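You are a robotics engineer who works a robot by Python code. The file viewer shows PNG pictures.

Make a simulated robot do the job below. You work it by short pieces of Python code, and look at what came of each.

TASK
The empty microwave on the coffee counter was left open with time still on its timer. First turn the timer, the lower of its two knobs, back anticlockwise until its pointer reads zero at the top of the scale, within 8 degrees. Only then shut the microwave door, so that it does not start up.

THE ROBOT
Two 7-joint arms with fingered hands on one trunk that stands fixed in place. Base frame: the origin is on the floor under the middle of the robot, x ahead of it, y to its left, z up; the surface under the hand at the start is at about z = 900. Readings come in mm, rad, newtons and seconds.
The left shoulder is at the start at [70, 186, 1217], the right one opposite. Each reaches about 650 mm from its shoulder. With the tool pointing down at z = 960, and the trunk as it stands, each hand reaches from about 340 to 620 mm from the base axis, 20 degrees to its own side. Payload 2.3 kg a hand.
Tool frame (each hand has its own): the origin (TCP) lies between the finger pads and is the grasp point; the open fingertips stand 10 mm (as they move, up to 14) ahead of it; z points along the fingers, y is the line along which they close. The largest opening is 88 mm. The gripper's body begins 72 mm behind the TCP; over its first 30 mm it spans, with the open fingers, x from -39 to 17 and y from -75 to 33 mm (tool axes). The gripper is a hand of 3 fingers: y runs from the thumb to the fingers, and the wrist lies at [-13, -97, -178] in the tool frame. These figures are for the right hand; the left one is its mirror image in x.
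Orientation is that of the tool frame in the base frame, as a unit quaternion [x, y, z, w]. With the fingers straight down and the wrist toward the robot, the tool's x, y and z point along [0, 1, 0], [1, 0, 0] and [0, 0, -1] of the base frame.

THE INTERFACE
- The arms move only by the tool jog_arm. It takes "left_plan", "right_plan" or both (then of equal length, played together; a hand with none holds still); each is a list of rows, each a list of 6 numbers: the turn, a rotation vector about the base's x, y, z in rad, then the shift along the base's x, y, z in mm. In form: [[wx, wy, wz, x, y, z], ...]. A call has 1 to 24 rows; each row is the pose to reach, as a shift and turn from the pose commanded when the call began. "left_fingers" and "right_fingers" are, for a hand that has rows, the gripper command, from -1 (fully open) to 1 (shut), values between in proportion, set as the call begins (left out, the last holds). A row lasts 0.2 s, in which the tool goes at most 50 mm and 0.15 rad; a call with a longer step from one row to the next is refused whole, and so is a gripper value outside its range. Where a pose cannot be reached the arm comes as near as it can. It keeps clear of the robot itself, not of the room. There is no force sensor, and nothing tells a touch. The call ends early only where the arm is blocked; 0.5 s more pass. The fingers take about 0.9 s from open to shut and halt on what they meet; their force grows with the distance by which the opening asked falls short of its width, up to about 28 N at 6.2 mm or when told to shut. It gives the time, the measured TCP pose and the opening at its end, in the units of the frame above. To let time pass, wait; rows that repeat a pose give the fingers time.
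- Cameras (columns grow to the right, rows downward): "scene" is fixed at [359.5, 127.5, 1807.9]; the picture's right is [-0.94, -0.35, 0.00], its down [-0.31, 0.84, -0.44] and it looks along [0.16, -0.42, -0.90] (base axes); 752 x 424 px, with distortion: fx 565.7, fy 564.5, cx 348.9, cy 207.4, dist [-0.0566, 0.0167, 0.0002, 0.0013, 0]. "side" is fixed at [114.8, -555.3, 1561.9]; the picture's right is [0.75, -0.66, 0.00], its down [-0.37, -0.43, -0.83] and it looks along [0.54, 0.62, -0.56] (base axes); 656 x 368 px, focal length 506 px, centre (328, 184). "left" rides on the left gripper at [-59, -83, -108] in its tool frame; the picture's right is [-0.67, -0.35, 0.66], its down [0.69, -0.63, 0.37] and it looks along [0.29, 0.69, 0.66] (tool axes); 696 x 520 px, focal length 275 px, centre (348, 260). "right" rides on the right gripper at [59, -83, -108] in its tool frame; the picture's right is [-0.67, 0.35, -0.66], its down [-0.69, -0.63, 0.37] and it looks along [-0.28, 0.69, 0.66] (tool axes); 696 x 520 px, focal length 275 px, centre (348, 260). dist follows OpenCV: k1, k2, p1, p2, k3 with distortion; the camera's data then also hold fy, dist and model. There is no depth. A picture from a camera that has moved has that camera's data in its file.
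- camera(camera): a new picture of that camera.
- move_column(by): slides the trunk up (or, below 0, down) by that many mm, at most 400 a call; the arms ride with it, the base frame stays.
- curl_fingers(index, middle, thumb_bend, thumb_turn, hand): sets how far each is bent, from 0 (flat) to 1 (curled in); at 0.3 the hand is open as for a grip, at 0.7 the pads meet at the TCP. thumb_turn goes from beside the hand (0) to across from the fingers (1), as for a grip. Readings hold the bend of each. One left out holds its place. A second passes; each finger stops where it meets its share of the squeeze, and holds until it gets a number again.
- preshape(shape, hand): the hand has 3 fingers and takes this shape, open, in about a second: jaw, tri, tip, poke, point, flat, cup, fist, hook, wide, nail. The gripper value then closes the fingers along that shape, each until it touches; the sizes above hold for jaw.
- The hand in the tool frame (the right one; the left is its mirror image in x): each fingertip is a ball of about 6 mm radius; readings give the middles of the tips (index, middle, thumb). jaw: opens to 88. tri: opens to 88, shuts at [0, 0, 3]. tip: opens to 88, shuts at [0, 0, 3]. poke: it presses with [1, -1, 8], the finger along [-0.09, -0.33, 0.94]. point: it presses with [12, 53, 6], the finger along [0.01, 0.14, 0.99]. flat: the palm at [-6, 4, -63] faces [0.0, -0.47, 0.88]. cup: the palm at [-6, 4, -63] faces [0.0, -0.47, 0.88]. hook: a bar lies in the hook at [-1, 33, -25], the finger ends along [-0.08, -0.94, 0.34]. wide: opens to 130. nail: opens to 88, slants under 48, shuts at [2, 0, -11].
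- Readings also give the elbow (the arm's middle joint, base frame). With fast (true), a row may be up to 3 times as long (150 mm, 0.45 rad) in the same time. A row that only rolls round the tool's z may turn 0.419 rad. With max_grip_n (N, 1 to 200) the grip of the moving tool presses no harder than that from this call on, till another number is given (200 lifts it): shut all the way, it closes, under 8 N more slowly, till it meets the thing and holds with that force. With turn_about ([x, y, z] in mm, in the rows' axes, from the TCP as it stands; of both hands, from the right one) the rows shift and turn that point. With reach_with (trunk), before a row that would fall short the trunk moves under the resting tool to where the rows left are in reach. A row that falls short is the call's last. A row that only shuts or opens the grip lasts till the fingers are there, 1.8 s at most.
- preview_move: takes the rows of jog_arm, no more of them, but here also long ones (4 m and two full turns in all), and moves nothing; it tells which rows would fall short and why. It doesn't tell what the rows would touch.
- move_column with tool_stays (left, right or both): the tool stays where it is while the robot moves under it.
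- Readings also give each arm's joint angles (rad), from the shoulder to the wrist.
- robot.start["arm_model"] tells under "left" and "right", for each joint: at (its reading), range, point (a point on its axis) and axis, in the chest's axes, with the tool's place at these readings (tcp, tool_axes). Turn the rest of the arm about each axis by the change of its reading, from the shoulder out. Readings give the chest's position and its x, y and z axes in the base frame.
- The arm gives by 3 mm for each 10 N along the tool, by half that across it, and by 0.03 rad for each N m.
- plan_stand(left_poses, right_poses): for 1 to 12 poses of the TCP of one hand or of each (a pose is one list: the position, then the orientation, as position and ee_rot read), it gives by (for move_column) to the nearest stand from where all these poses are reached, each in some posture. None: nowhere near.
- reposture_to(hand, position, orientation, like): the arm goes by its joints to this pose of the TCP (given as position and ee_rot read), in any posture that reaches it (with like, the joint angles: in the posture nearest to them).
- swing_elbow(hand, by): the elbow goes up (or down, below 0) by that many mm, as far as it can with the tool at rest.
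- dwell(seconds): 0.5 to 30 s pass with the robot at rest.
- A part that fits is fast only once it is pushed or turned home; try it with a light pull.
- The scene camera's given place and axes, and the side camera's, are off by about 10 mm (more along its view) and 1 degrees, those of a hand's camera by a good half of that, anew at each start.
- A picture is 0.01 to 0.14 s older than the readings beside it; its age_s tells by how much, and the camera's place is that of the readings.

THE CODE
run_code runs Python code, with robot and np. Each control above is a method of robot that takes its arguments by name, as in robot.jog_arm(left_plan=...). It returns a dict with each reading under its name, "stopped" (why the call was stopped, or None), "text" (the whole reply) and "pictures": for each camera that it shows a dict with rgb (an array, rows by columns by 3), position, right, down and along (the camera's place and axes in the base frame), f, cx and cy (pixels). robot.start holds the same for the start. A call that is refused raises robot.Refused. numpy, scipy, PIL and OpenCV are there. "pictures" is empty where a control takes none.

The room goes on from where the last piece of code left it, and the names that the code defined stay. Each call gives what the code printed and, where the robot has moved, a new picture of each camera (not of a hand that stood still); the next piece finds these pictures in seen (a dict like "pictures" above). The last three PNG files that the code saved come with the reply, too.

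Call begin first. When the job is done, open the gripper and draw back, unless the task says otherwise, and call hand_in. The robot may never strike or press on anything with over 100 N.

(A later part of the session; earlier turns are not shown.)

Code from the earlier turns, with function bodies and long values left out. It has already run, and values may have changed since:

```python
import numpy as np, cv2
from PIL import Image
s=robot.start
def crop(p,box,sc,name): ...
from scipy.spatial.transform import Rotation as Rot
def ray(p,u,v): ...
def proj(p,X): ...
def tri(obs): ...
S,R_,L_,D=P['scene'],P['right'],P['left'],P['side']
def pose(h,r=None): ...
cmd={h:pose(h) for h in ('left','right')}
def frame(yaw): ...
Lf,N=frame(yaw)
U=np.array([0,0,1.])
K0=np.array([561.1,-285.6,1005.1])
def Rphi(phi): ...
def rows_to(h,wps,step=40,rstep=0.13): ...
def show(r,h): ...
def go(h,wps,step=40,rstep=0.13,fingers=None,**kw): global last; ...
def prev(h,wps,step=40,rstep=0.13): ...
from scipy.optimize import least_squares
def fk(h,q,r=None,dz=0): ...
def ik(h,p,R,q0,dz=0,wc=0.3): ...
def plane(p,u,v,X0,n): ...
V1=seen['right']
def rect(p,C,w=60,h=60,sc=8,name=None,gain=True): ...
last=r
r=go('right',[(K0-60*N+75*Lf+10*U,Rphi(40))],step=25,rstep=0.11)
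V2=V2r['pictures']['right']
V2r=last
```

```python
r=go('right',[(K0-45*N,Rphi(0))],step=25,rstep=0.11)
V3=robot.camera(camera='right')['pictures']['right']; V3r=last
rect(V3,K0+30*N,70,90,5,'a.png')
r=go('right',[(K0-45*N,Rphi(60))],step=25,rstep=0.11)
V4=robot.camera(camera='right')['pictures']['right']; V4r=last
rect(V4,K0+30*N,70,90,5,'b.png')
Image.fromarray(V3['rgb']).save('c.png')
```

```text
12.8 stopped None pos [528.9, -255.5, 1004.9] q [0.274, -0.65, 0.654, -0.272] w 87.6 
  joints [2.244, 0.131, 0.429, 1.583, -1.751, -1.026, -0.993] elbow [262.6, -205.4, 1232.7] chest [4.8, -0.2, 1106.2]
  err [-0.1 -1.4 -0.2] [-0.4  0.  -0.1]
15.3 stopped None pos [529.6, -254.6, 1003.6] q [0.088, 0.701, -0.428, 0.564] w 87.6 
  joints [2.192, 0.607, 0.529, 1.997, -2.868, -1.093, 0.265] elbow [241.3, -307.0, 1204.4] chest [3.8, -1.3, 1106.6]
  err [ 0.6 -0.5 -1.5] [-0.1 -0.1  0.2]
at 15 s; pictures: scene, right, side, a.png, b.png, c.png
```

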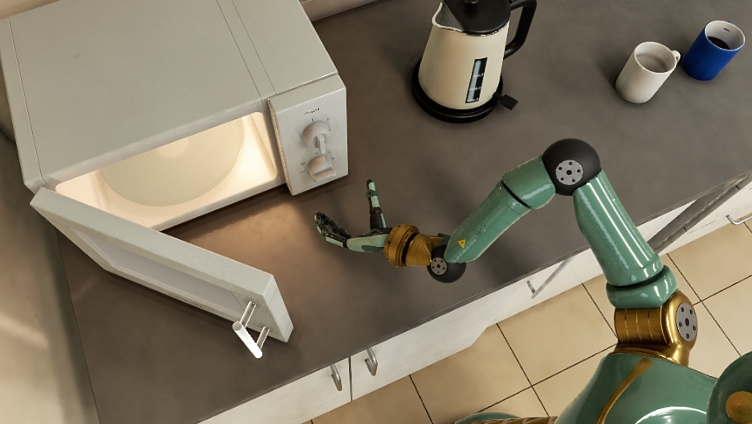

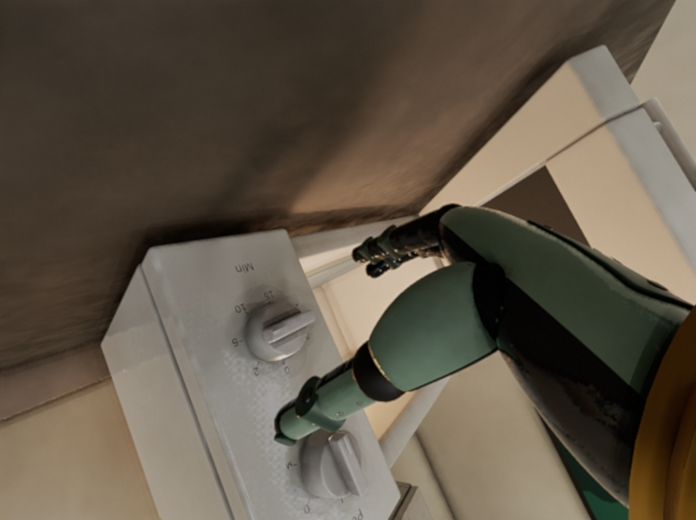

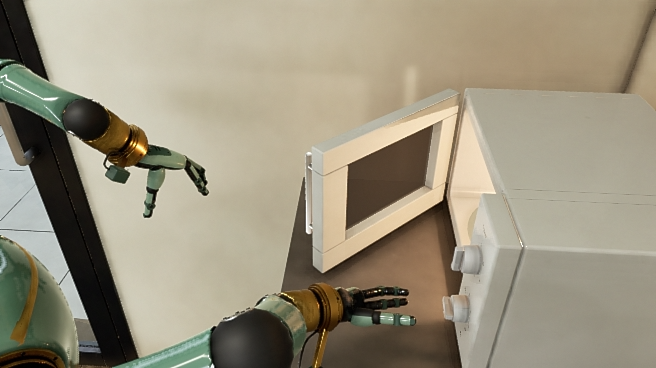

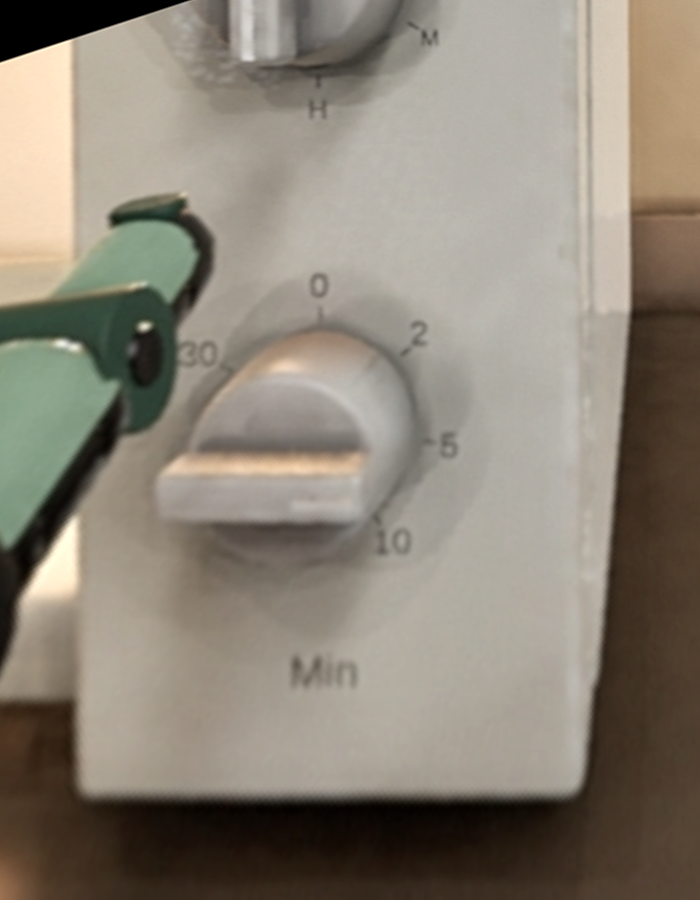

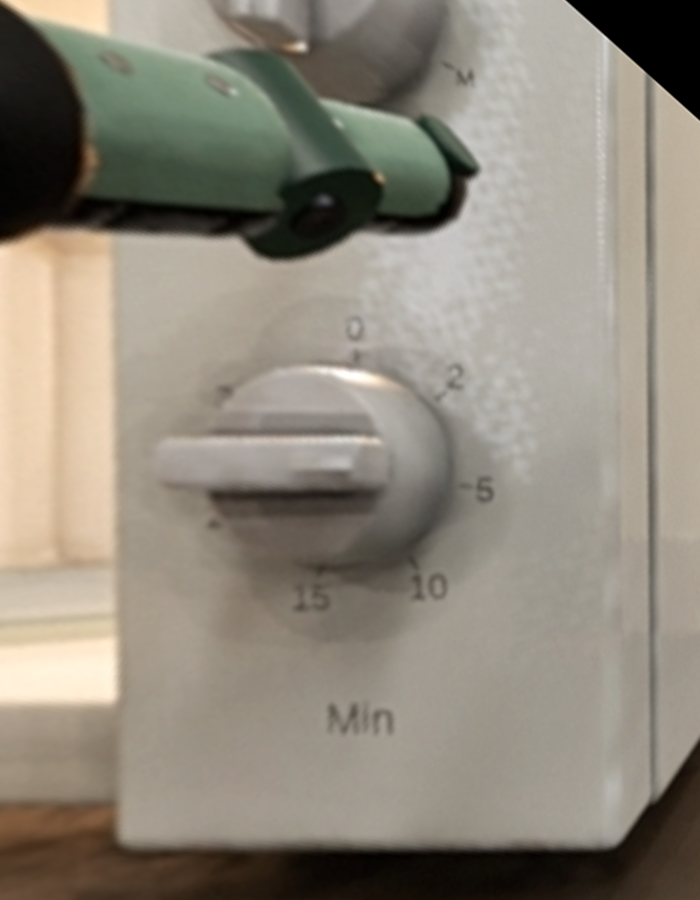

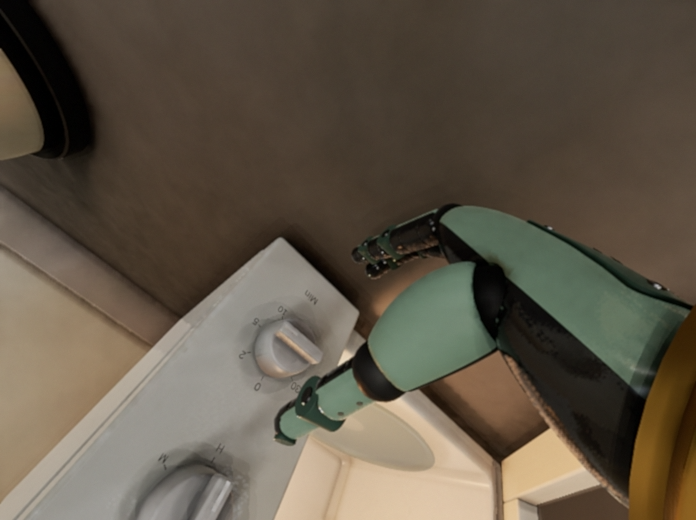

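```python
def unrect(p,C,w,h,sc,u,v):
    X=np.array(C)+(u/sc-w)*(-Lf)+(h-v/sc)*U
    return proj(p,X)
obs=[]
def add(p,spec,d):
    for k,(u,v) in d.items(): obs.append((p,k,unrect(p,*spec,u,v) if spec else np.array([u,v])))
add(V1,(K0+30*N+40*U,80,140,4),{'0':(318,606),'2':(401,646),'5':(424,737),'10':(379,815),'Min':(323,921),'H':(318,461),'M':(408,403),'L':(314,236),'BL':(124,1026),'BR':(535,1025),'bl':(187,750),'pi':(290,749),'30':(221,662),'TL':(116,78)})
add(V2,(K0+30*N,60,60,7),{'0':(385,221),'2':(526,288),'5':(567,445),'10':(488,581),'Min':(392,765),'30':(216,318),'15':(324,596),'pi':(403,464),'bl':(210,458)})
add(V3,(K0+30*N,70,90,5),{'0':(319,286),'2':(419,333),'5':(448,445),'10':(392,541),'Min':(324,671),'H':(318,109),'M':(429,37),'BL':(78,799),'BR':(580,799),'pi':(292,505),'bl':(158,499),'30':(197,354)})
add(V4,(K0+30*N,70,90,5),{'0':(355,328),'2':(455,377),'5':(484,489),'10':(428,586),'Min':(361,719),'M':(464,76),'15':(311,598),'BL':(118,849),'BR':(618,849),'pi':(292,468),'bl':(156,463)})
add(R_,None,{'L':(300+697/6,120+376/6),'M':(300+577/6,120+567/6),'0':(300+393/6,120+585/6),'2':(300+383/6,120+677/6),'Min':(300+195/6,120+720/6),'BL':(317.5,220),'BR':(330.5,275.3),'TL':(433.3,130),'Dbi':(180,145),'Dbo':(163,129)})
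add(V1,None,{'Dbi':(502,158),'Dbo':(532,154)})
add(V2,None,{'Dbi':(553,86),'Dbo':(601,78),'BL':(237.5,234),'BR':(55,202)})
add(V4,None,{'Dbi':(568,60),'Dbo':(604,44)})
def corr(p,x):
    B=np.c_[p['right'],p['down'],p['along']]; B2=B@Rot.from_rotvec(x[:3]).as_matrix()
    q=dict(p); q['position']=p['position']+B@x[3:6]; q['right'],q['down'],q['along']=B2.T; return q
names=sorted({o[1] for o in obs})
X0=np.array([tri([(p,*uv) for p,k,uv in obs if k==n])[0] for n in names])
p0,R0=pose('right',s)
tips=[(p0+R0.apply(s['right_fingertips'][0]),(359.2,254.7)),(p0+R0.apply(s['right_fingertips'][1]),(373.8,270))]
def res(x,wt=0.7):
    X=x[6:].reshape(-1,3); out=[]
    for p,k,uv in obs: out.append((proj(corr(p,x),X[names.index(k)])-uv)*(1 if len(k)<3 or k=='Min' else 0.4))
    for T,uv in tips: out.append(wt*(proj(corr(R_,x),T)-uv))
    return np.r_[np.concatenate(out),x[:3]/0.01*0.5,x[3:6]/4*0.5]
for wt in (0,0.7):
    o=least_squares(res,np.r_[np.zeros(6),X0.ravel()],args=(wt,))
    print('cam',np.degrees(o.x[:3]),o.x[3:6],'rms',np.sqrt(np.mean(o.fun**2)),'tips',res(o.x,1)[-10:-6])
    PX=dict(zip(names,o.x[6:].reshape(-1,3)))
    for n in names: print(n,PX[n],'  R,U,N:',np.array([(PX[n]-K0)@a for a in (-Lf,U,N)]))
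XC=o.x[:6].copy()
```

```text
cam [-0.27  0.87 -0.18] [-1.62 -4.25  4.39] rms 0.44060428558804066 tips [4.84 1.54 2.51 0.93]
0 [ 599.24 -308.   1028.58]   R,U,N: [-10.76  23.48  42.91]
10 [ 589.28 -319.41  973.73]   R,U,N: [  4.36 -31.37  43.8 ]
15 [ 606.3  -301.25  971.68]   R,U,N: [-20.52 -33.42  43.21]
2 [ 584.75 -323.51 1018.17]   R,U,N: [10.47 13.07 43.44]
30 [ 618.25 -289.94 1013.83]   R,U,N: [-36.96   8.73  43.8 ]
5 [ 580.79 -328.01  994.28]   R,U,N: [ 16.45 -10.82  43.77]
BL [ 638.32 -271.58  917.44]   R,U,N: [-64.12 -87.66  45.25]
BR [ 563.78 -350.18  916.96]   R,U,N: [ 44.18 -88.14  47.18]
Dbi [541.37 -55.53 913.3 ]   R,U,N: [-150.27  -91.8  -175.33]
Dbo [541.38 -27.72 912.79]   R,U,N: [-170.11  -92.31 -194.81]
H [ 600.41 -308.83 1066.35]   R,U,N: [-10.99  61.25  44.32]
L [ 598.04 -306.94 1125.09]   R,U,N: [-10.67 119.99  41.3 ]
M [ 580.78 -324.18 1081.63]   R,U,N: [13.72 76.53 41.08]
Min [ 600.04 -309.19  945.52]   R,U,N: [-10.47 -59.58  44.31]
TL [ 637.69 -271.01 1168.25]   R,U,N: [-64.09 163.15  44.4 ]
bl [ 589.27 -273.6   999.07]   R,U,N: [-28.3   -6.03  11.69]
pi [ 571.59 -290.8   998.42]   R,U,N: [-3.65 -6.68 11.13]
cam [-0.2   0.61  0.02] [ 0.19 -3.95  3.96] rms 0.516430415076724 tips [3.17 1.34 0.97 0.68]
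0 [ 598.9 -307.5 1028.7]   R,U,N: [-10.87  23.6   42.31]
10 [ 588.62 -318.7   973.81]   R,U,N: [  4.32 -31.29  42.83]
15 [ 605.62 -300.51  971.81]   R,U,N: [-20.57 -33.29  42.21]
2 [ 584.25 -322.94 1018.28]   R,U,N: [10.4  13.18 42.69]
30 [ 618.02 -289.47 1013.87]   R,U,N: [-37.14   8.77  43.31]
5 [ 580.07 -327.28  994.39]   R,U,N: [ 16.43 -10.71  42.74]
BL [ 638.25 -271.06  917.31]   R,U,N: [-64.45 -87.79  44.84]
BR [ 562.88 -349.32  917.  ]   R,U,N: [ 44.2  -88.1   45.93]
Dbi [541.15 -54.77 914.52]   R,U,N: [-150.66  -90.58 -176.02]
Dbo [541.34 -26.96 914.03]   R,U,N: [-170.62  -91.07 -195.38]
H [ 601.05 -308.71 1066.36]   R,U,N: [-11.52  61.26  44.69]
L [ 598.44 -307.15 1125.38]   R,U,N: [-10.8  120.28  41.74]
M [ 580.56 -323.76 1081.78]   R,U,N: [13.58 76.68 40.63]
Min [ 599.61 -308.58  945.51]   R,U,N: [-10.61 -59.59  43.58]
TL [ 638.39 -271.41 1168.63]   R,U,N: [-64.29 163.53  45.18]
bl [ 588.75 -272.84  999.28]   R,U,N: [-28.48  -5.82  10.78]
pi [ 570.98 -289.95  998.63]   R,U,N: [-3.82 -6.47 10.1 ]
at 15 s; pictures: none, as the robot has not moved
```

```python
o=least_squares(res,np.r_[np.zeros(6),X0.ravel()],args=(0.3,)); XC=o.x[:6].copy(); PX=dict(zip(names,o.x[6:].reshape(-1,3)))
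pts=np.array([PX[k] for k in ('0','2','5','10','15','30')])
uv=np.c_[(pts-K0)@(-Lf),(pts-K0)@U]
c=least_squares(lambda c:np.linalg.norm(uv-c[:2],axis=1)-c[2],[-10,-5,28]).x; print(c)
C=K0+c[0]*(-Lf)+c[1]*U+43.7*N
d=PX['BL']-PX['BR']; yaw=np.arctan2(d[1],d[0]); print(C,np.degrees(yaw))
Lf,N=frame(np.radians(46.2))
def overlay(p,name=None,sc=7,half=50,extra=[]):
    c=proj(p,C-15*N); x0,y0=int(c[0]-half),int(c[1]-half)
    im=np.array(Image.fromarray(p['rgb']).crop((x0,y0,x0+2*half,y0+2*half)).resize((2*half*sc,)*2,Image.BICUBIC))
    im=np.clip(im*1.3,0,255).astype('u1')
    def dot(X,col,r=2):
        u=(proj(p,X)-[x0,y0])*sc; cv2.circle(im,(int(u[0]),int(u[1])),r,col,-1)
    for h,r,col in ((0,21,(255,0,0)),(21,19,(0,160,0))):
        for a in np.arange(0,6.28,0.15): dot(C-h*N+r*(np.cos(a)*Lf+np.sin(a)*U),col)
    dot(C-33*N,(0,0,255),3)
    for X in extra: dot(X,(255,255,0),3)
    if name: Image.fromarray(im).save(name)
    return im
Image.fromarray(np.vstack([np.hstack([overlay(corr(v,XC),sc=6) for v in vs]) for vs in ((V1,V2),(V3,V4))])).save('a.png')
```

```text
[-11.74  -5.94  29.24]
[ 600.5  -307.85  999.16] 46.39872529294732
at 15 s; pictures: a.png
```

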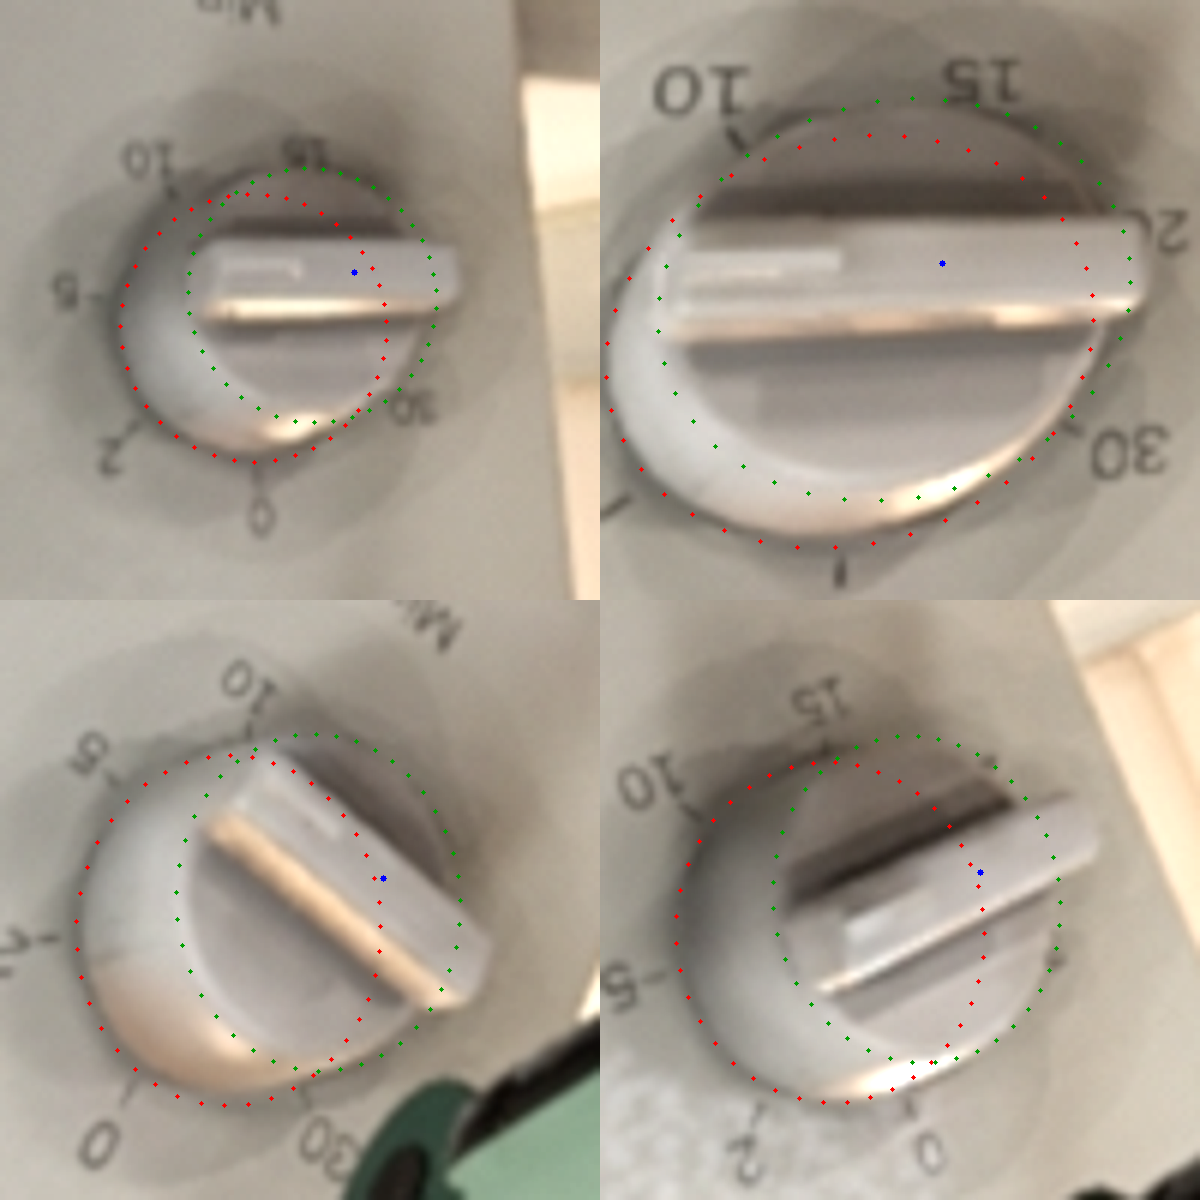

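```python
C=C-1.0*Lf
def gp(phi,h): 
    R=Rphi(phi); return (C-h*N+R.apply([1.0,0,0]),R)
r=go('right',[gp(54,60)],step=10,fingers=-0.36)
r=go('right',[gp(54,42)],step=6)
print(r['right_fingertips'],r['right_bend'])
def tipsB(h='right'):
    p,R=pose(h); return p+R.apply(last[h+'_fingertips'])
def rel(X): return np.array([(np.array(X)-C)@a for a in (-Lf,U,-N)]).T
print(rel(tipsB()))
V=corr(robot.camera(camera='right')['pictures']['right'],XC)
overlay(V,'a.png',sc=5,half=100,extra=tipsB());
```

```text
17.2 stopped None pos [555.8, -267.8, 997.0] q [0.051, 0.704, -0.456, 0.542] w 61.1 
  joints [2.164, 0.548, 0.496, 1.819, -2.791, -0.941, 0.168] elbow [249.7, -295.3, 1201.6] chest [4.0, -1.2, 1106.6]
  err [-0.3 -0.3 -1.4] [-0.1 -0.2 -0.4]
18.2 stopped None pos [568.2, -280.4, 995.4] q [0.051, 0.704, -0.456, 0.542] w 61.1 
  joints [2.143, 0.557, 0.487, 1.731, -2.803, -0.864, 0.155] elbow [250.7, -298.5, 1199.3] chest [4.1, -1.3, 1106.6]
  err [-0.9 -0.5 -3. ] [-0.1 -0.2 -0.4]
[[5.4, 35.5, 4.0], [-9.8, 36.2, 2.7], [0.2, -36.3, 3.4]] [0.43, 0.43, 0.42, 0.99]
[[-24.   -28.96  38.04]
 [-33.5  -17.06  39.31]
 [ 31.08  17.39  39.2 ]]
at 18 s; pictures: scene, right, side, a.png
```

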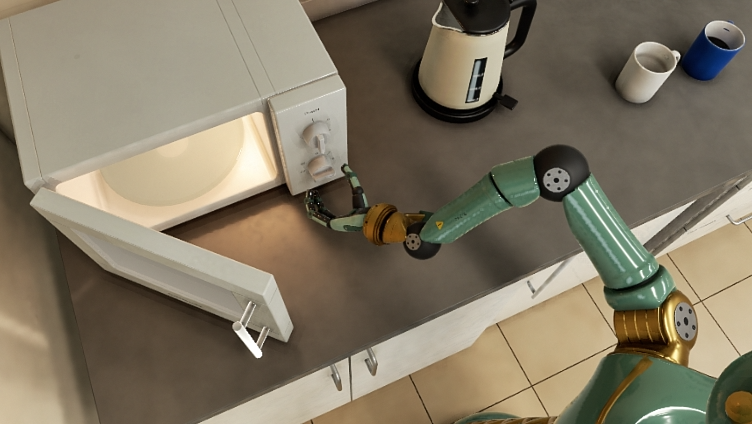

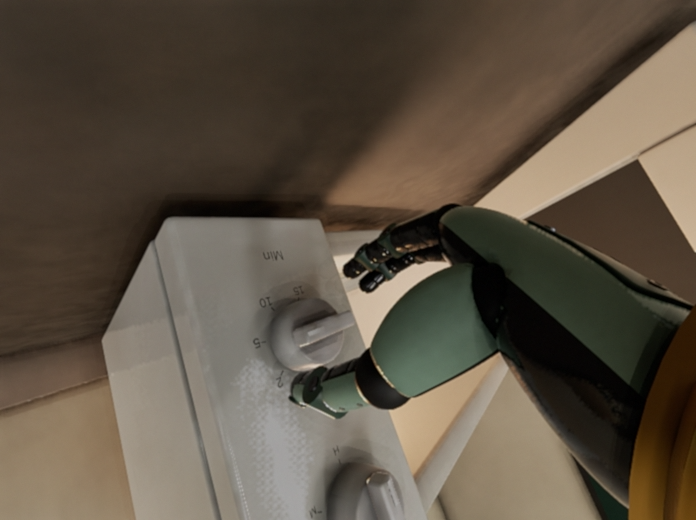

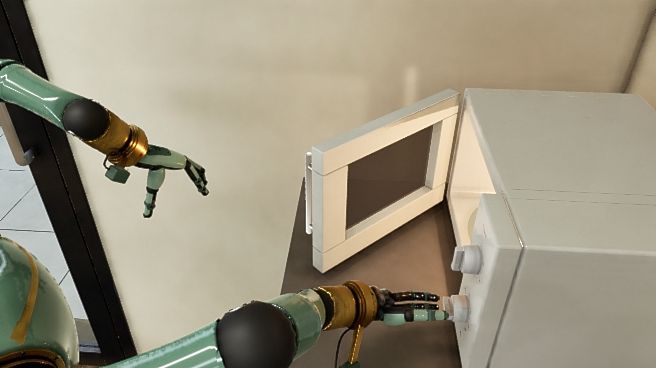

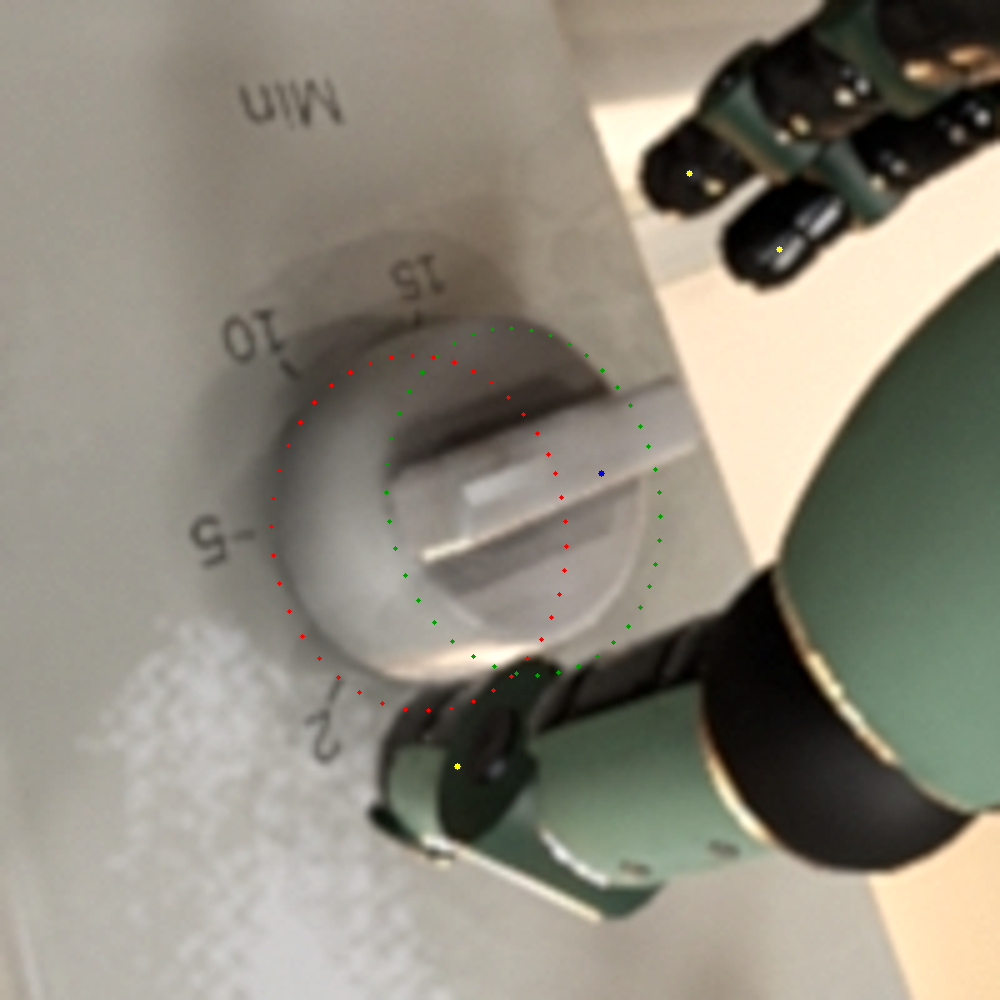

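```python
r=go('right',[gp(54,16)],step=5)
print(rel(tipsB()))
V=corr(robot.camera(camera='right')['pictures']['right'],XC)
overlay(V,'a.png',sc=5,half=100,extra=tipsB());
crop(robot.camera(camera='side')['pictures']['side'],(390,230,520,350),7,'b.png')
crop(robot.camera(camera='scene')['pictures']['scene'],(270,110,390,220),7,'c.png')
```

```text
19.7 stopped None pos [588.0, -297.1, 996.4] q [0.05, 0.704, -0.456, 0.542] w 61.1 
  joints [2.11, 0.557, 0.478, 1.595, -2.806, -0.749, 0.136] elbow [252.0, -299.1, 1192.3] chest [4.3, -1.4, 1106.6]
  err [ 0.1  0.8 -2. ] [-0.2 -0.1 -0.3]
[[-25.62 -27.99  12.22]
 [-35.14 -16.11  13.51]
 [ 29.39  18.43  13.31]]
at 20 s; pictures: scene, right, side, a.png, b.png, c.png
```

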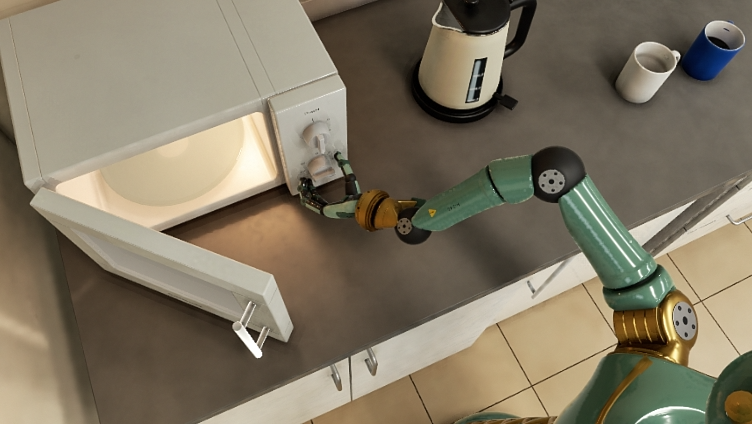

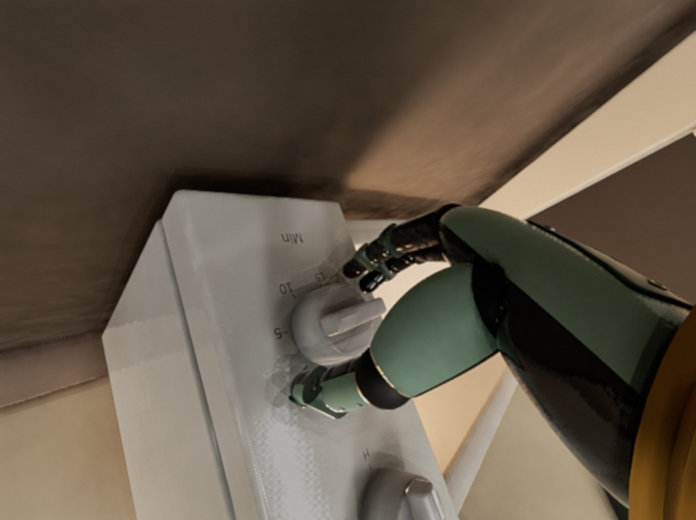

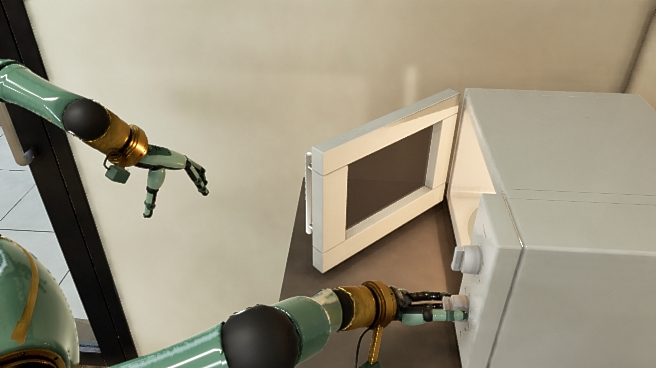

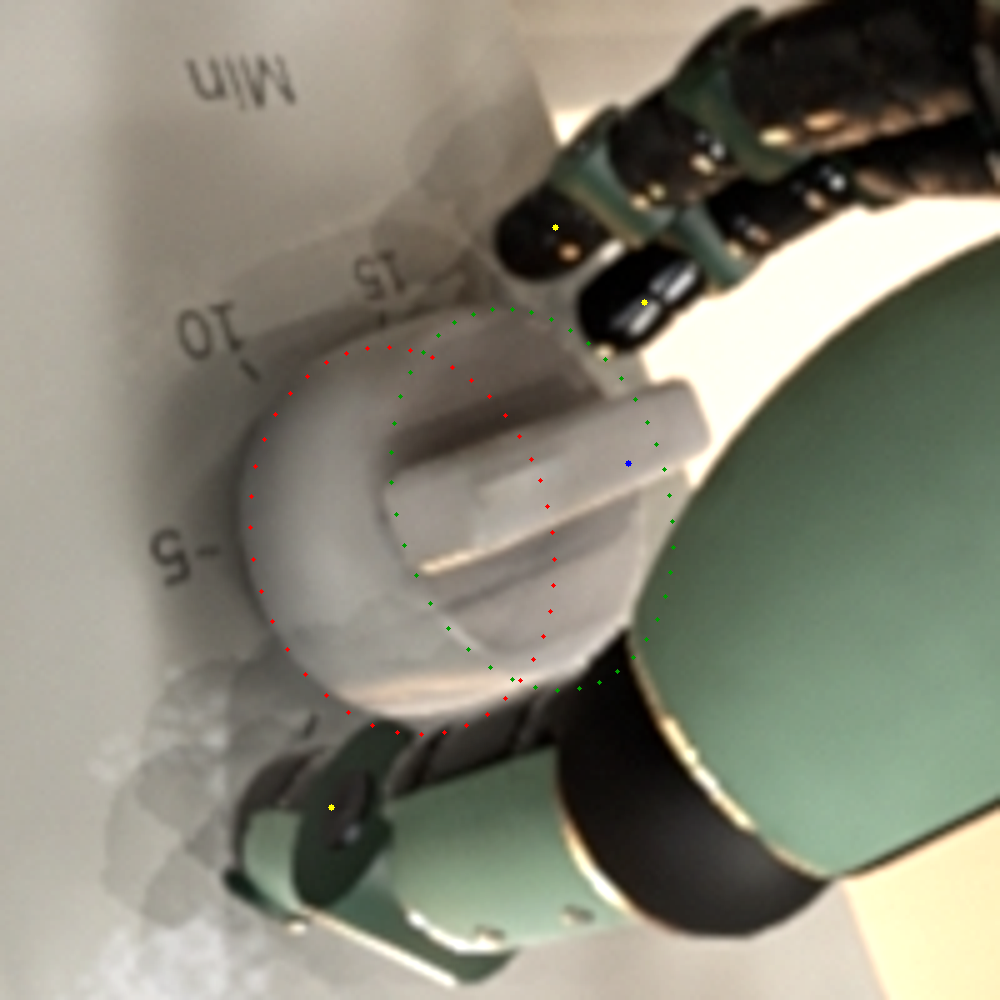

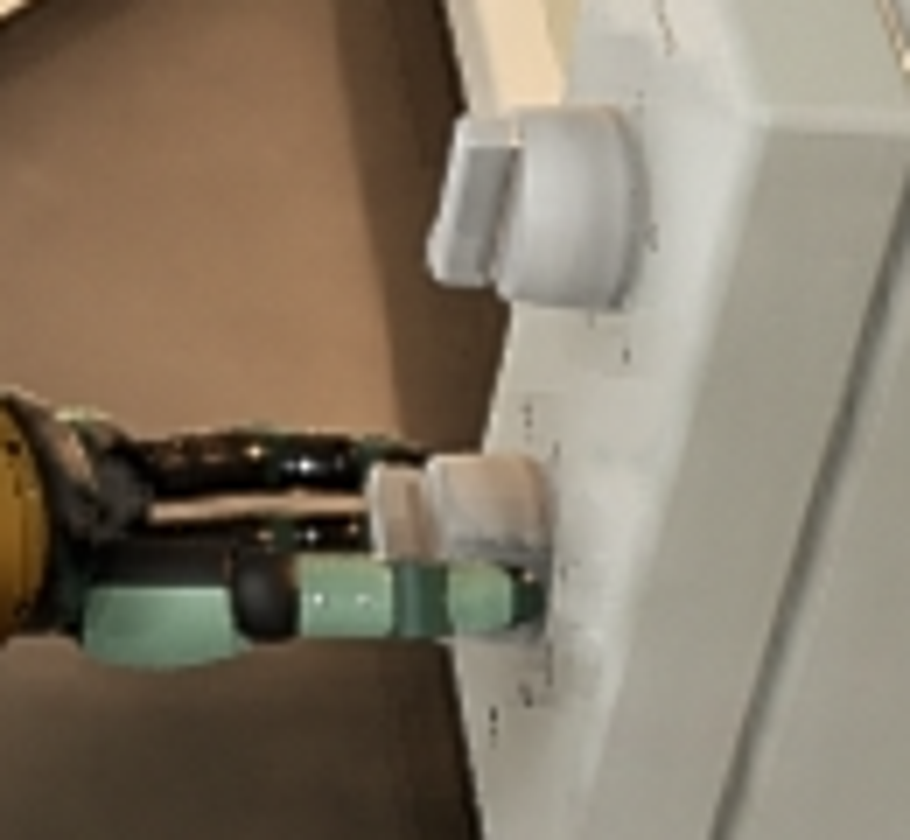

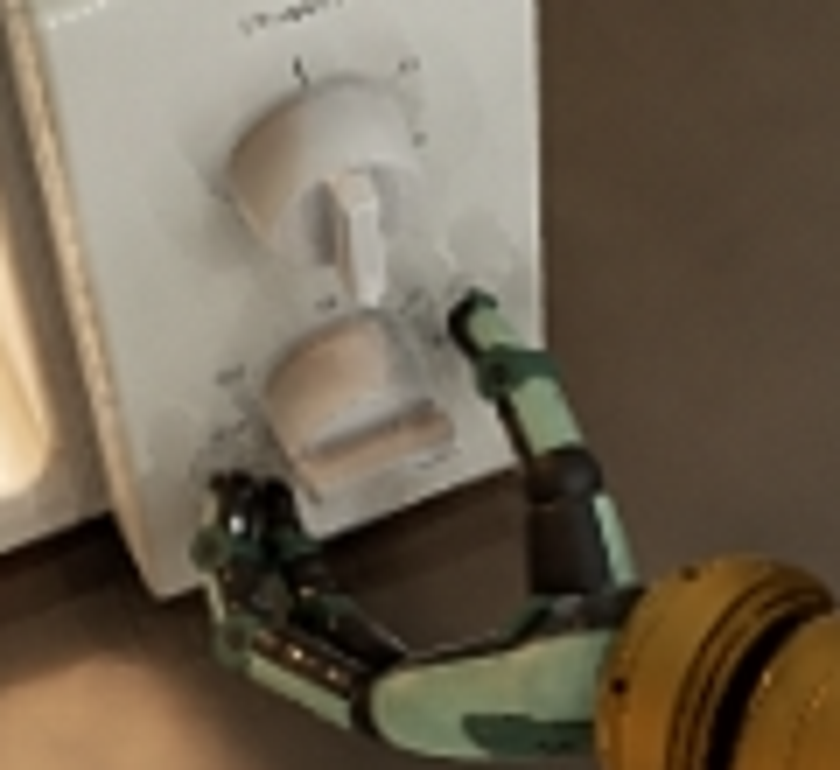

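```python
r=robot.jog_arm(right_plan=[[0]*6]*6,right_fingers=1,max_grip_n=14); last=r; show(r,'right'); print(r['right_fingertips']); print(rel(tipsB()))
V=corr(robot.camera(camera='right')['pictures']['right'],XC)
a=rect(V,C-33*N,40,40,7)
if 28<r['right_gripper_width']<46:
    r=go('right',[gp(p,16) for p in (50,46,42,38,34)],rstep=0.08); print(r['right_fingertips'])
    V=corr(robot.camera(camera='right')['pictures']['right'],XC)
    a=np.hstack([a,rect(V,C-33*N,40,40,7)])
Image.fromarray(a).save('a.png')
```

```text
22.8 stopped None pos [589.2, -297.3, 996.9] q [0.05, 0.704, -0.456, 0.543] w 31.1 
  joints [2.11, 0.559, 0.478, 1.597, -2.808, -0.75, 0.136] elbow [252.0, -299.1, 1192.3] chest [6.6, 0.4, 1107.5]
[[4.3, 21.1, 2.4], [-9.0, 20.8, 2.7], [0.5, -23.3, 1.8]]
[[-15.34 -18.12  12.91]
 [-22.9   -7.18  12.63]
 [ 18.37  11.02  13.82]]
24.2 stopped None pos [589.3, -297.0, 997.2] q [-0.075, 0.703, -0.541, 0.456] w 29.1 
  joints [2.19, 0.297, 0.269, 1.485, -2.318, -0.593, -0.251] elbow [264.9, -246.5, 1219.8] chest [6.1, 0.8, 1107.5]
  err [ 1.6  1.1 -1.4] [-0.  -0.1  0. ]
[[6.0, 20.9, 3.8], [-9.3, 20.4, 2.9], [0.8, -22.5, 1.5]]
at 24 s; pictures: scene, right, side, a.png
```

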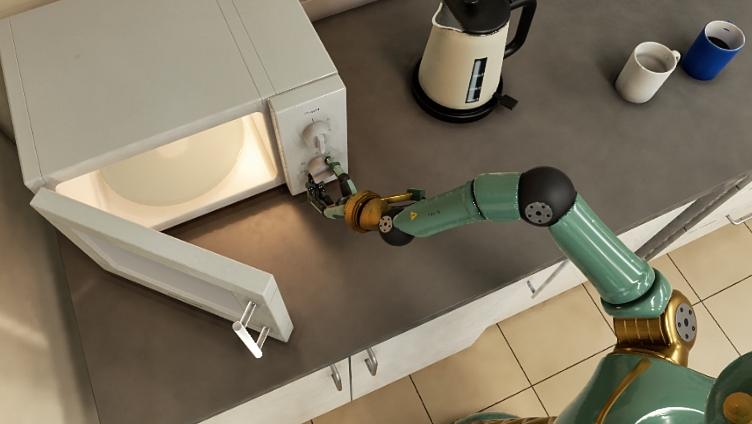

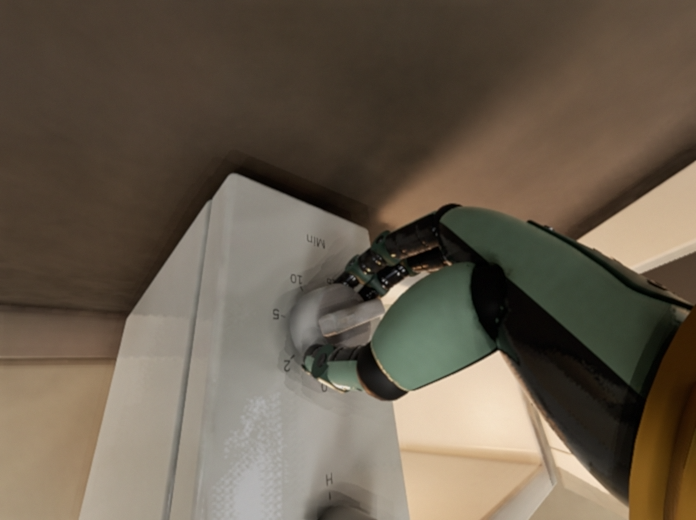

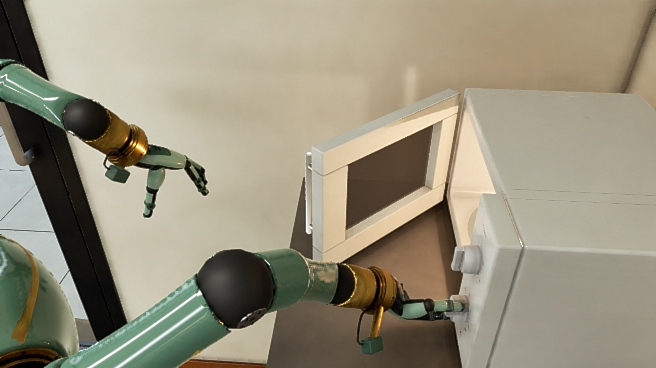

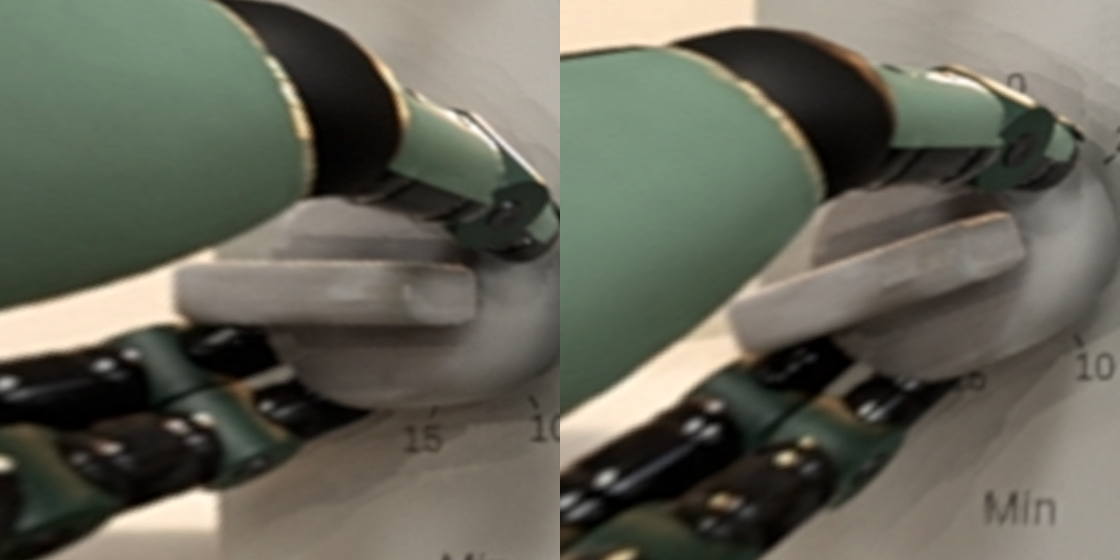

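```python
r=go('right',[gp(p,16) for p in (30,26,22,18,14,10,6)],rstep=0.08); print(r['right_fingertips'])
V=corr(robot.camera(camera='right')['pictures']['right'],XC)
a=rect(V,C-33*N,40,40,7)
r=robot.jog_arm(right_plan=[[0]*6]*5,right_fingers=-0.36); last=r; show(r,'right')
r=go('right',[gp(6,50)],step=8)
r=go('right',[gp(p,50) for p in (18,30,42,54)],rstep=0.11)
V=corr(robot.camera(camera='right')['pictures']['right'],XC)
a=np.hstack([a,rect(V,C-33*N,40,40,7)])
Image.fromarray(a).save('a.png')
```

```text
26.2 stopped None pos [588.8, -297.0, 997.5] q [-0.242, 0.665, -0.635, 0.31] w 29.2 
  joints [2.121, 0.079, 0.183, 1.223, -1.56, -0.684, -1.152] elbow [277.3, -201.5, 1208.0] chest [5.8, -0.6, 1107.2]
  err [ 1.2  1.2 -1.6] [ 0.1  0.  -0.2]
[[6.0, 20.9, 3.8], [-9.9, 20.8, 2.0], [0.8, -22.5, 1.5]]
28.7 stopped None pos [588.2, -298.1, 998.0] q [-0.243, 0.663, -0.636, 0.311] w 60.4 
  joints [2.121, 0.08, 0.18, 1.225, -1.567, -0.682, -1.148] elbow [273.7, -200.8, 1208.9] chest [5.6, -0.3, 1107.2]
30.2 stopped None pos [562.8, -275.2, 999.3] q [-0.242, 0.664, -0.636, 0.31] w 60.4 
  joints [2.224, 0.007, 0.166, 1.431, -1.623, -0.696, -0.962] elbow [263.1, -185.3, 1227.6] chest [4.4, 0.4, 1106.8]
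  err [-0.2 -0.5  0.2] [-0.1 -0.  -0.2]
32.7 stopped None pos [562.4, -274.2, 997.9] q [0.049, 0.704, -0.456, 0.542] w 60.4 
  joints [2.213, 0.45, 0.363, 1.777, -2.796, -0.857, 0.305] elbow [253.6, -277.6, 1216.9] chest [4.9, 0.1, 1107.9]
  err [-0.9  0.2 -0.5] [-0.2 -0.1 -0.3]
at 33 s; pictures: scene, right, side, a.png
```

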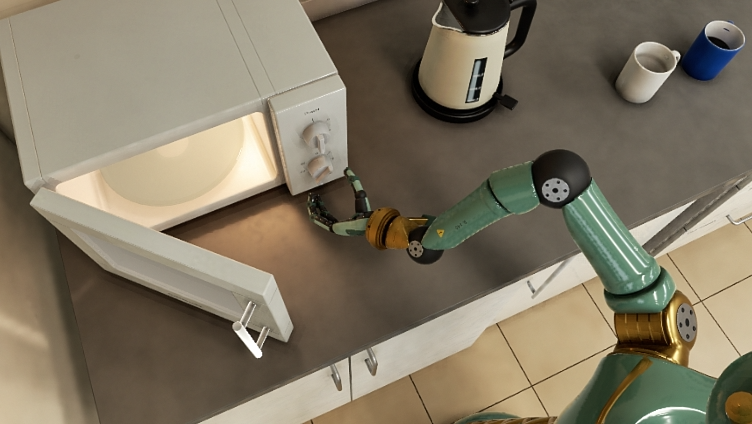

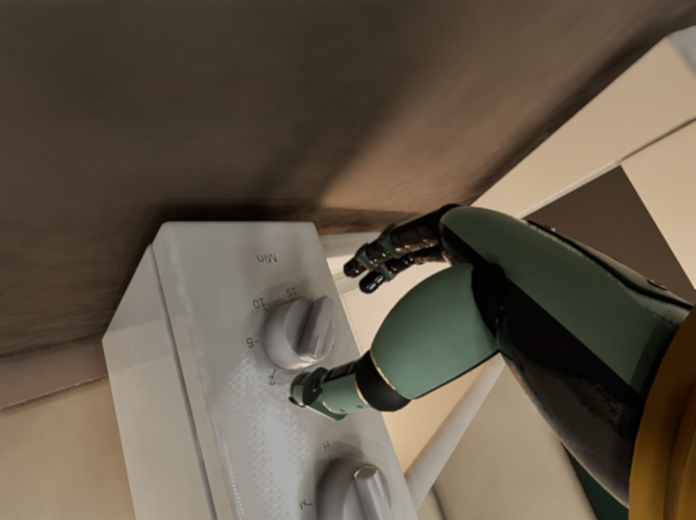

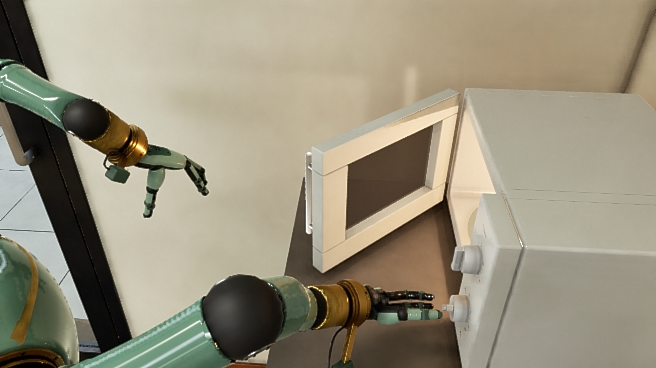

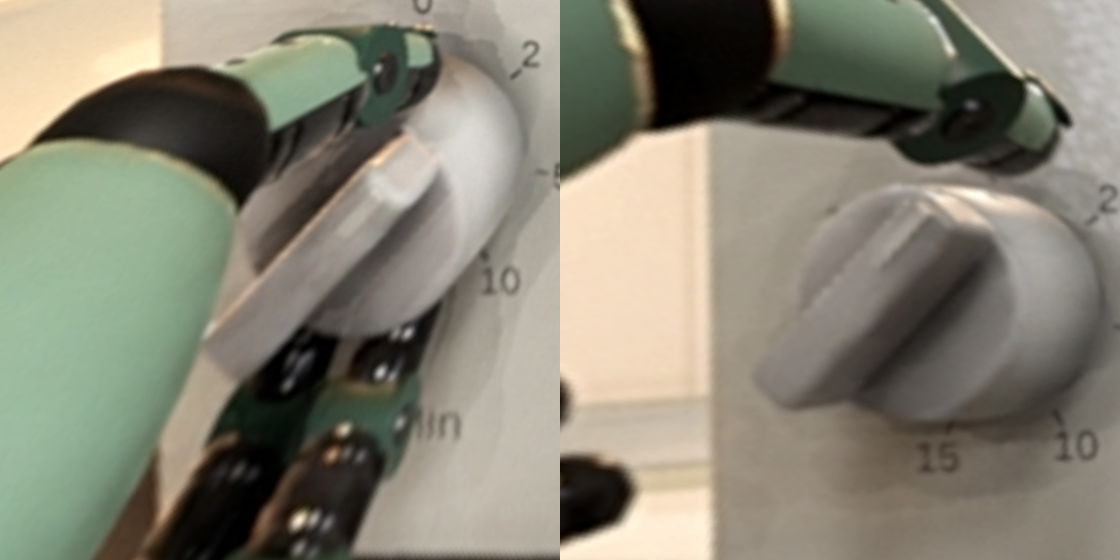

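```python
r=go('right',[gp(54,16)],step=6); print(rel(tipsB()))
r=robot.jog_arm(right_plan=[[0]*6]*6,right_fingers=1,max_grip_n=14); last=r; show(r,'right'); print(r['right_fingertips'])
V=corr(robot.camera(camera='right')['pictures']['right'],XC)
a=rect(V,C-33*N,40,40,7)
if 27<r['right_gripper_width']<46:
    r=go('right',[gp(p,16) for p in range(50,13,-4)],rstep=0.08); print(r['right_fingertips'])
    V=corr(robot.camera(camera='right')['pictures']['right'],XC)
    a=np.hstack([a,rect(V,C-33*N,40,40,7)])
Image.fromarray(a).save('a.png')
```

```text
34.3 stopped None pos [587.9, -298.2, 994.9] q [0.05, 0.705, -0.456, 0.541] w 60.4 
  joints [2.155, 0.466, 0.353, 1.593, -2.819, -0.714, 0.284] elbow [256.1, -281.1, 1204.8] chest [5.2, -0.2, 1107.9]
  err [ 0.  -0.3 -3.5] [-0.1  0.  -0.4]
[[-25.18 -30.1   10.87]
 [-34.   -18.34  11.23]
 [ 30.86  17.78  13.8 ]]
37.0 stopped None pos [588.3, -297.9, 995.7] q [0.05, 0.705, -0.456, 0.541] w 32.0 
  joints [2.152, 0.464, 0.353, 1.593, -2.819, -0.716, 0.286] elbow [253.3, -280.9, 1203.6] chest [5.9, -0.6, 1106.2]
[[5.7, 21.3, 3.3], [-9.4, 21.4, 3.6], [0.1, -23.2, 2.9]]
39.5 stopped None pos [589.4, -296.4, 997.5] q [-0.198, 0.678, -0.613, 0.353] w 29.4 
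  joints [2.169, -0.061, -0.07, 1.312, -1.503, -0.414, -0.894] elbow [270.6, -173.2, 1215.6] chest [5.8, -0.1, 1106.2]
  err [ 1.8  1.8 -1.4] [-0.3  0.2  0. ]
[[5.0, 22.3, 3.2], [-9.5, 20.8, 4.4], [1.0, -22.5, 3.0]]
at 39 s; pictures: scene, right, side, a.png
```

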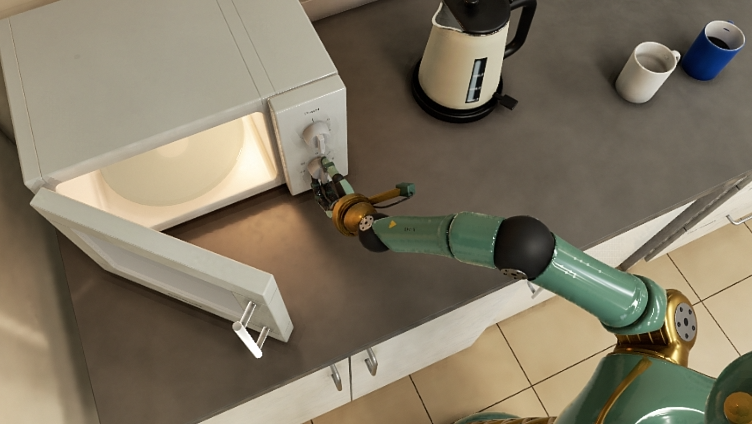

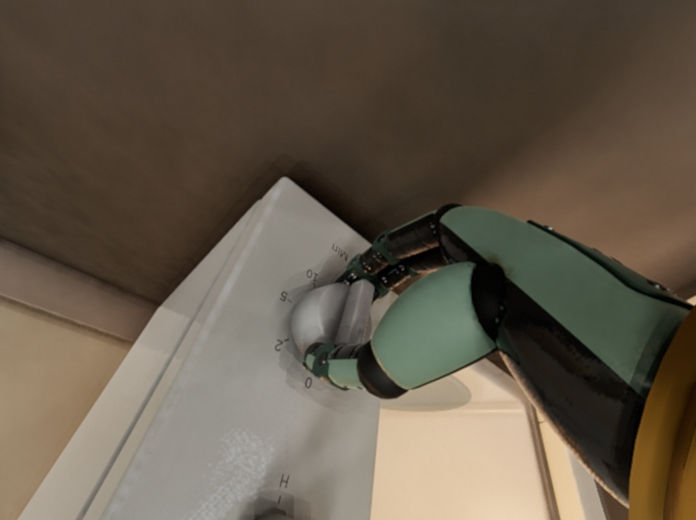

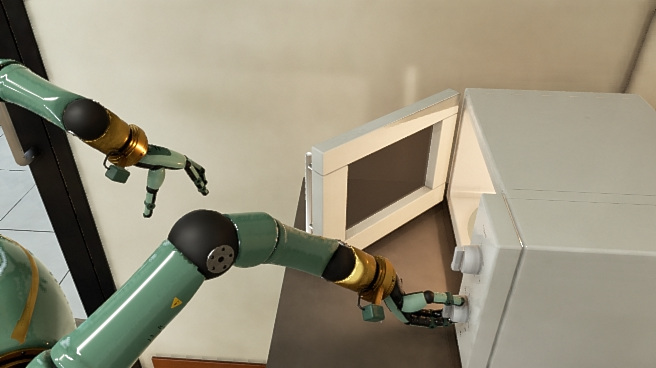

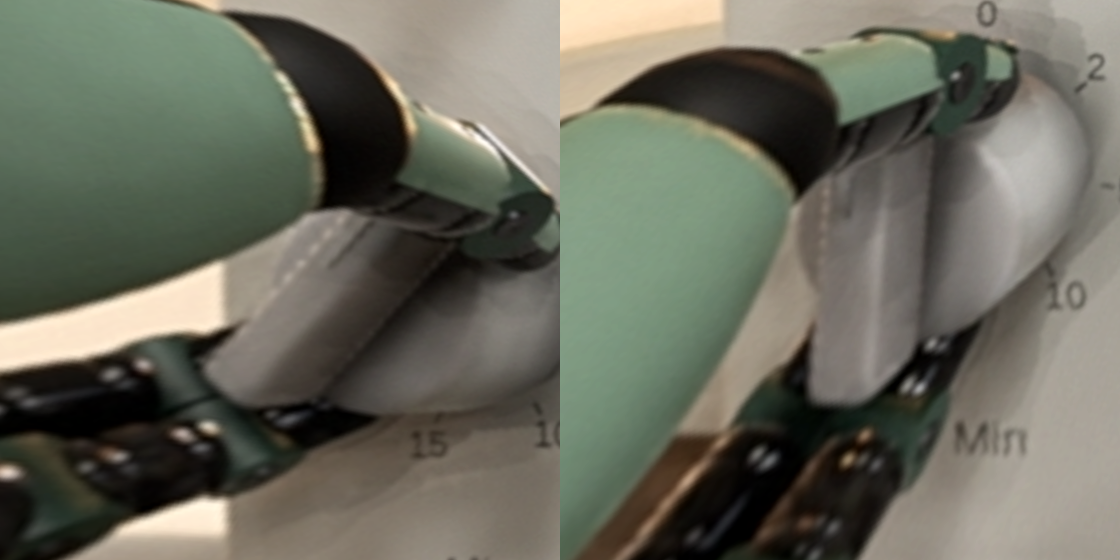

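```python
r=go('right',[gp(p,16) for p in (12.5,11,9.5)],rstep=0.08)
V=corr(robot.camera(camera='right')['pictures']['right'],XC)
rect(V,C-33*N,40,40,8,'b.png')
r=robot.jog_arm(right_plan=[[0]*6]*5,right_fingers=-0.36); last=r; show(r,'right')
r=go('right',[gp(9.5,55)],step=8)
r=go('right',[(C-95*N+95*Lf+8*U,Rphi(40))],step=20,rstep=0.11)
V=corr(robot.camera(camera='right')['pictures']['right'],XC)
print(rel(V['position']))
rect(V,C,55,55,8,'a.png');
```

```text
40.3 stopped None pos [589.4, -296.6, 997.4] q [-0.223, 0.671, -0.627, 0.328] w 29.6 
  joints [2.145, -0.044, -0.023, 1.258, -1.419, -0.501, -1.07] elbow [274.4, -173.7, 1211.7] chest [6.4, 1.1, 1106.7]
  err [ 1.8  1.6 -1.6] [-0.2  0.2 -0.2]
42.9 stopped None pos [589.4, -299.5, 997.9] q [-0.223, 0.67, -0.627, 0.33] w 62.4 
  joints [2.149, -0.044, -0.028, 1.264, -1.426, -0.494, -1.059] elbow [273.2, -178.2, 1213.3] chest [6.2, 0.5, 1106.9]
44.4 stopped None pos [559.3, -272.6, 999.3] q [-0.223, 0.669, -0.627, 0.33] w 62.4 
  joints [2.26, -0.176, -0.058, 1.492, -1.503, -0.464, -0.826] elbow [259.8, -148.4, 1232.4] chest [5.8, 1.0, 1106.9]
  err [-0.1 -1.4  0.3] [-0.3 -0.1 -0. ]
46.7 stopped None pos [597.3, -176.2, 1006.2] q [-0.039, 0.705, -0.518, 0.483] w 62.4 
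  joints [2.196, -0.197, 0.166, 1.375, -1.957, -0.557, -0.051] elbow [263.7, -139.1, 1217.7] chest [6.3, 2.3, 1107.2]
  err [ 0.3 -1.9 -1. ] [-0.2 -0.  -0. ]
[  3.71  27.68 199.47]
at 47 s; pictures: scene, right, side, b.png, a.png
```

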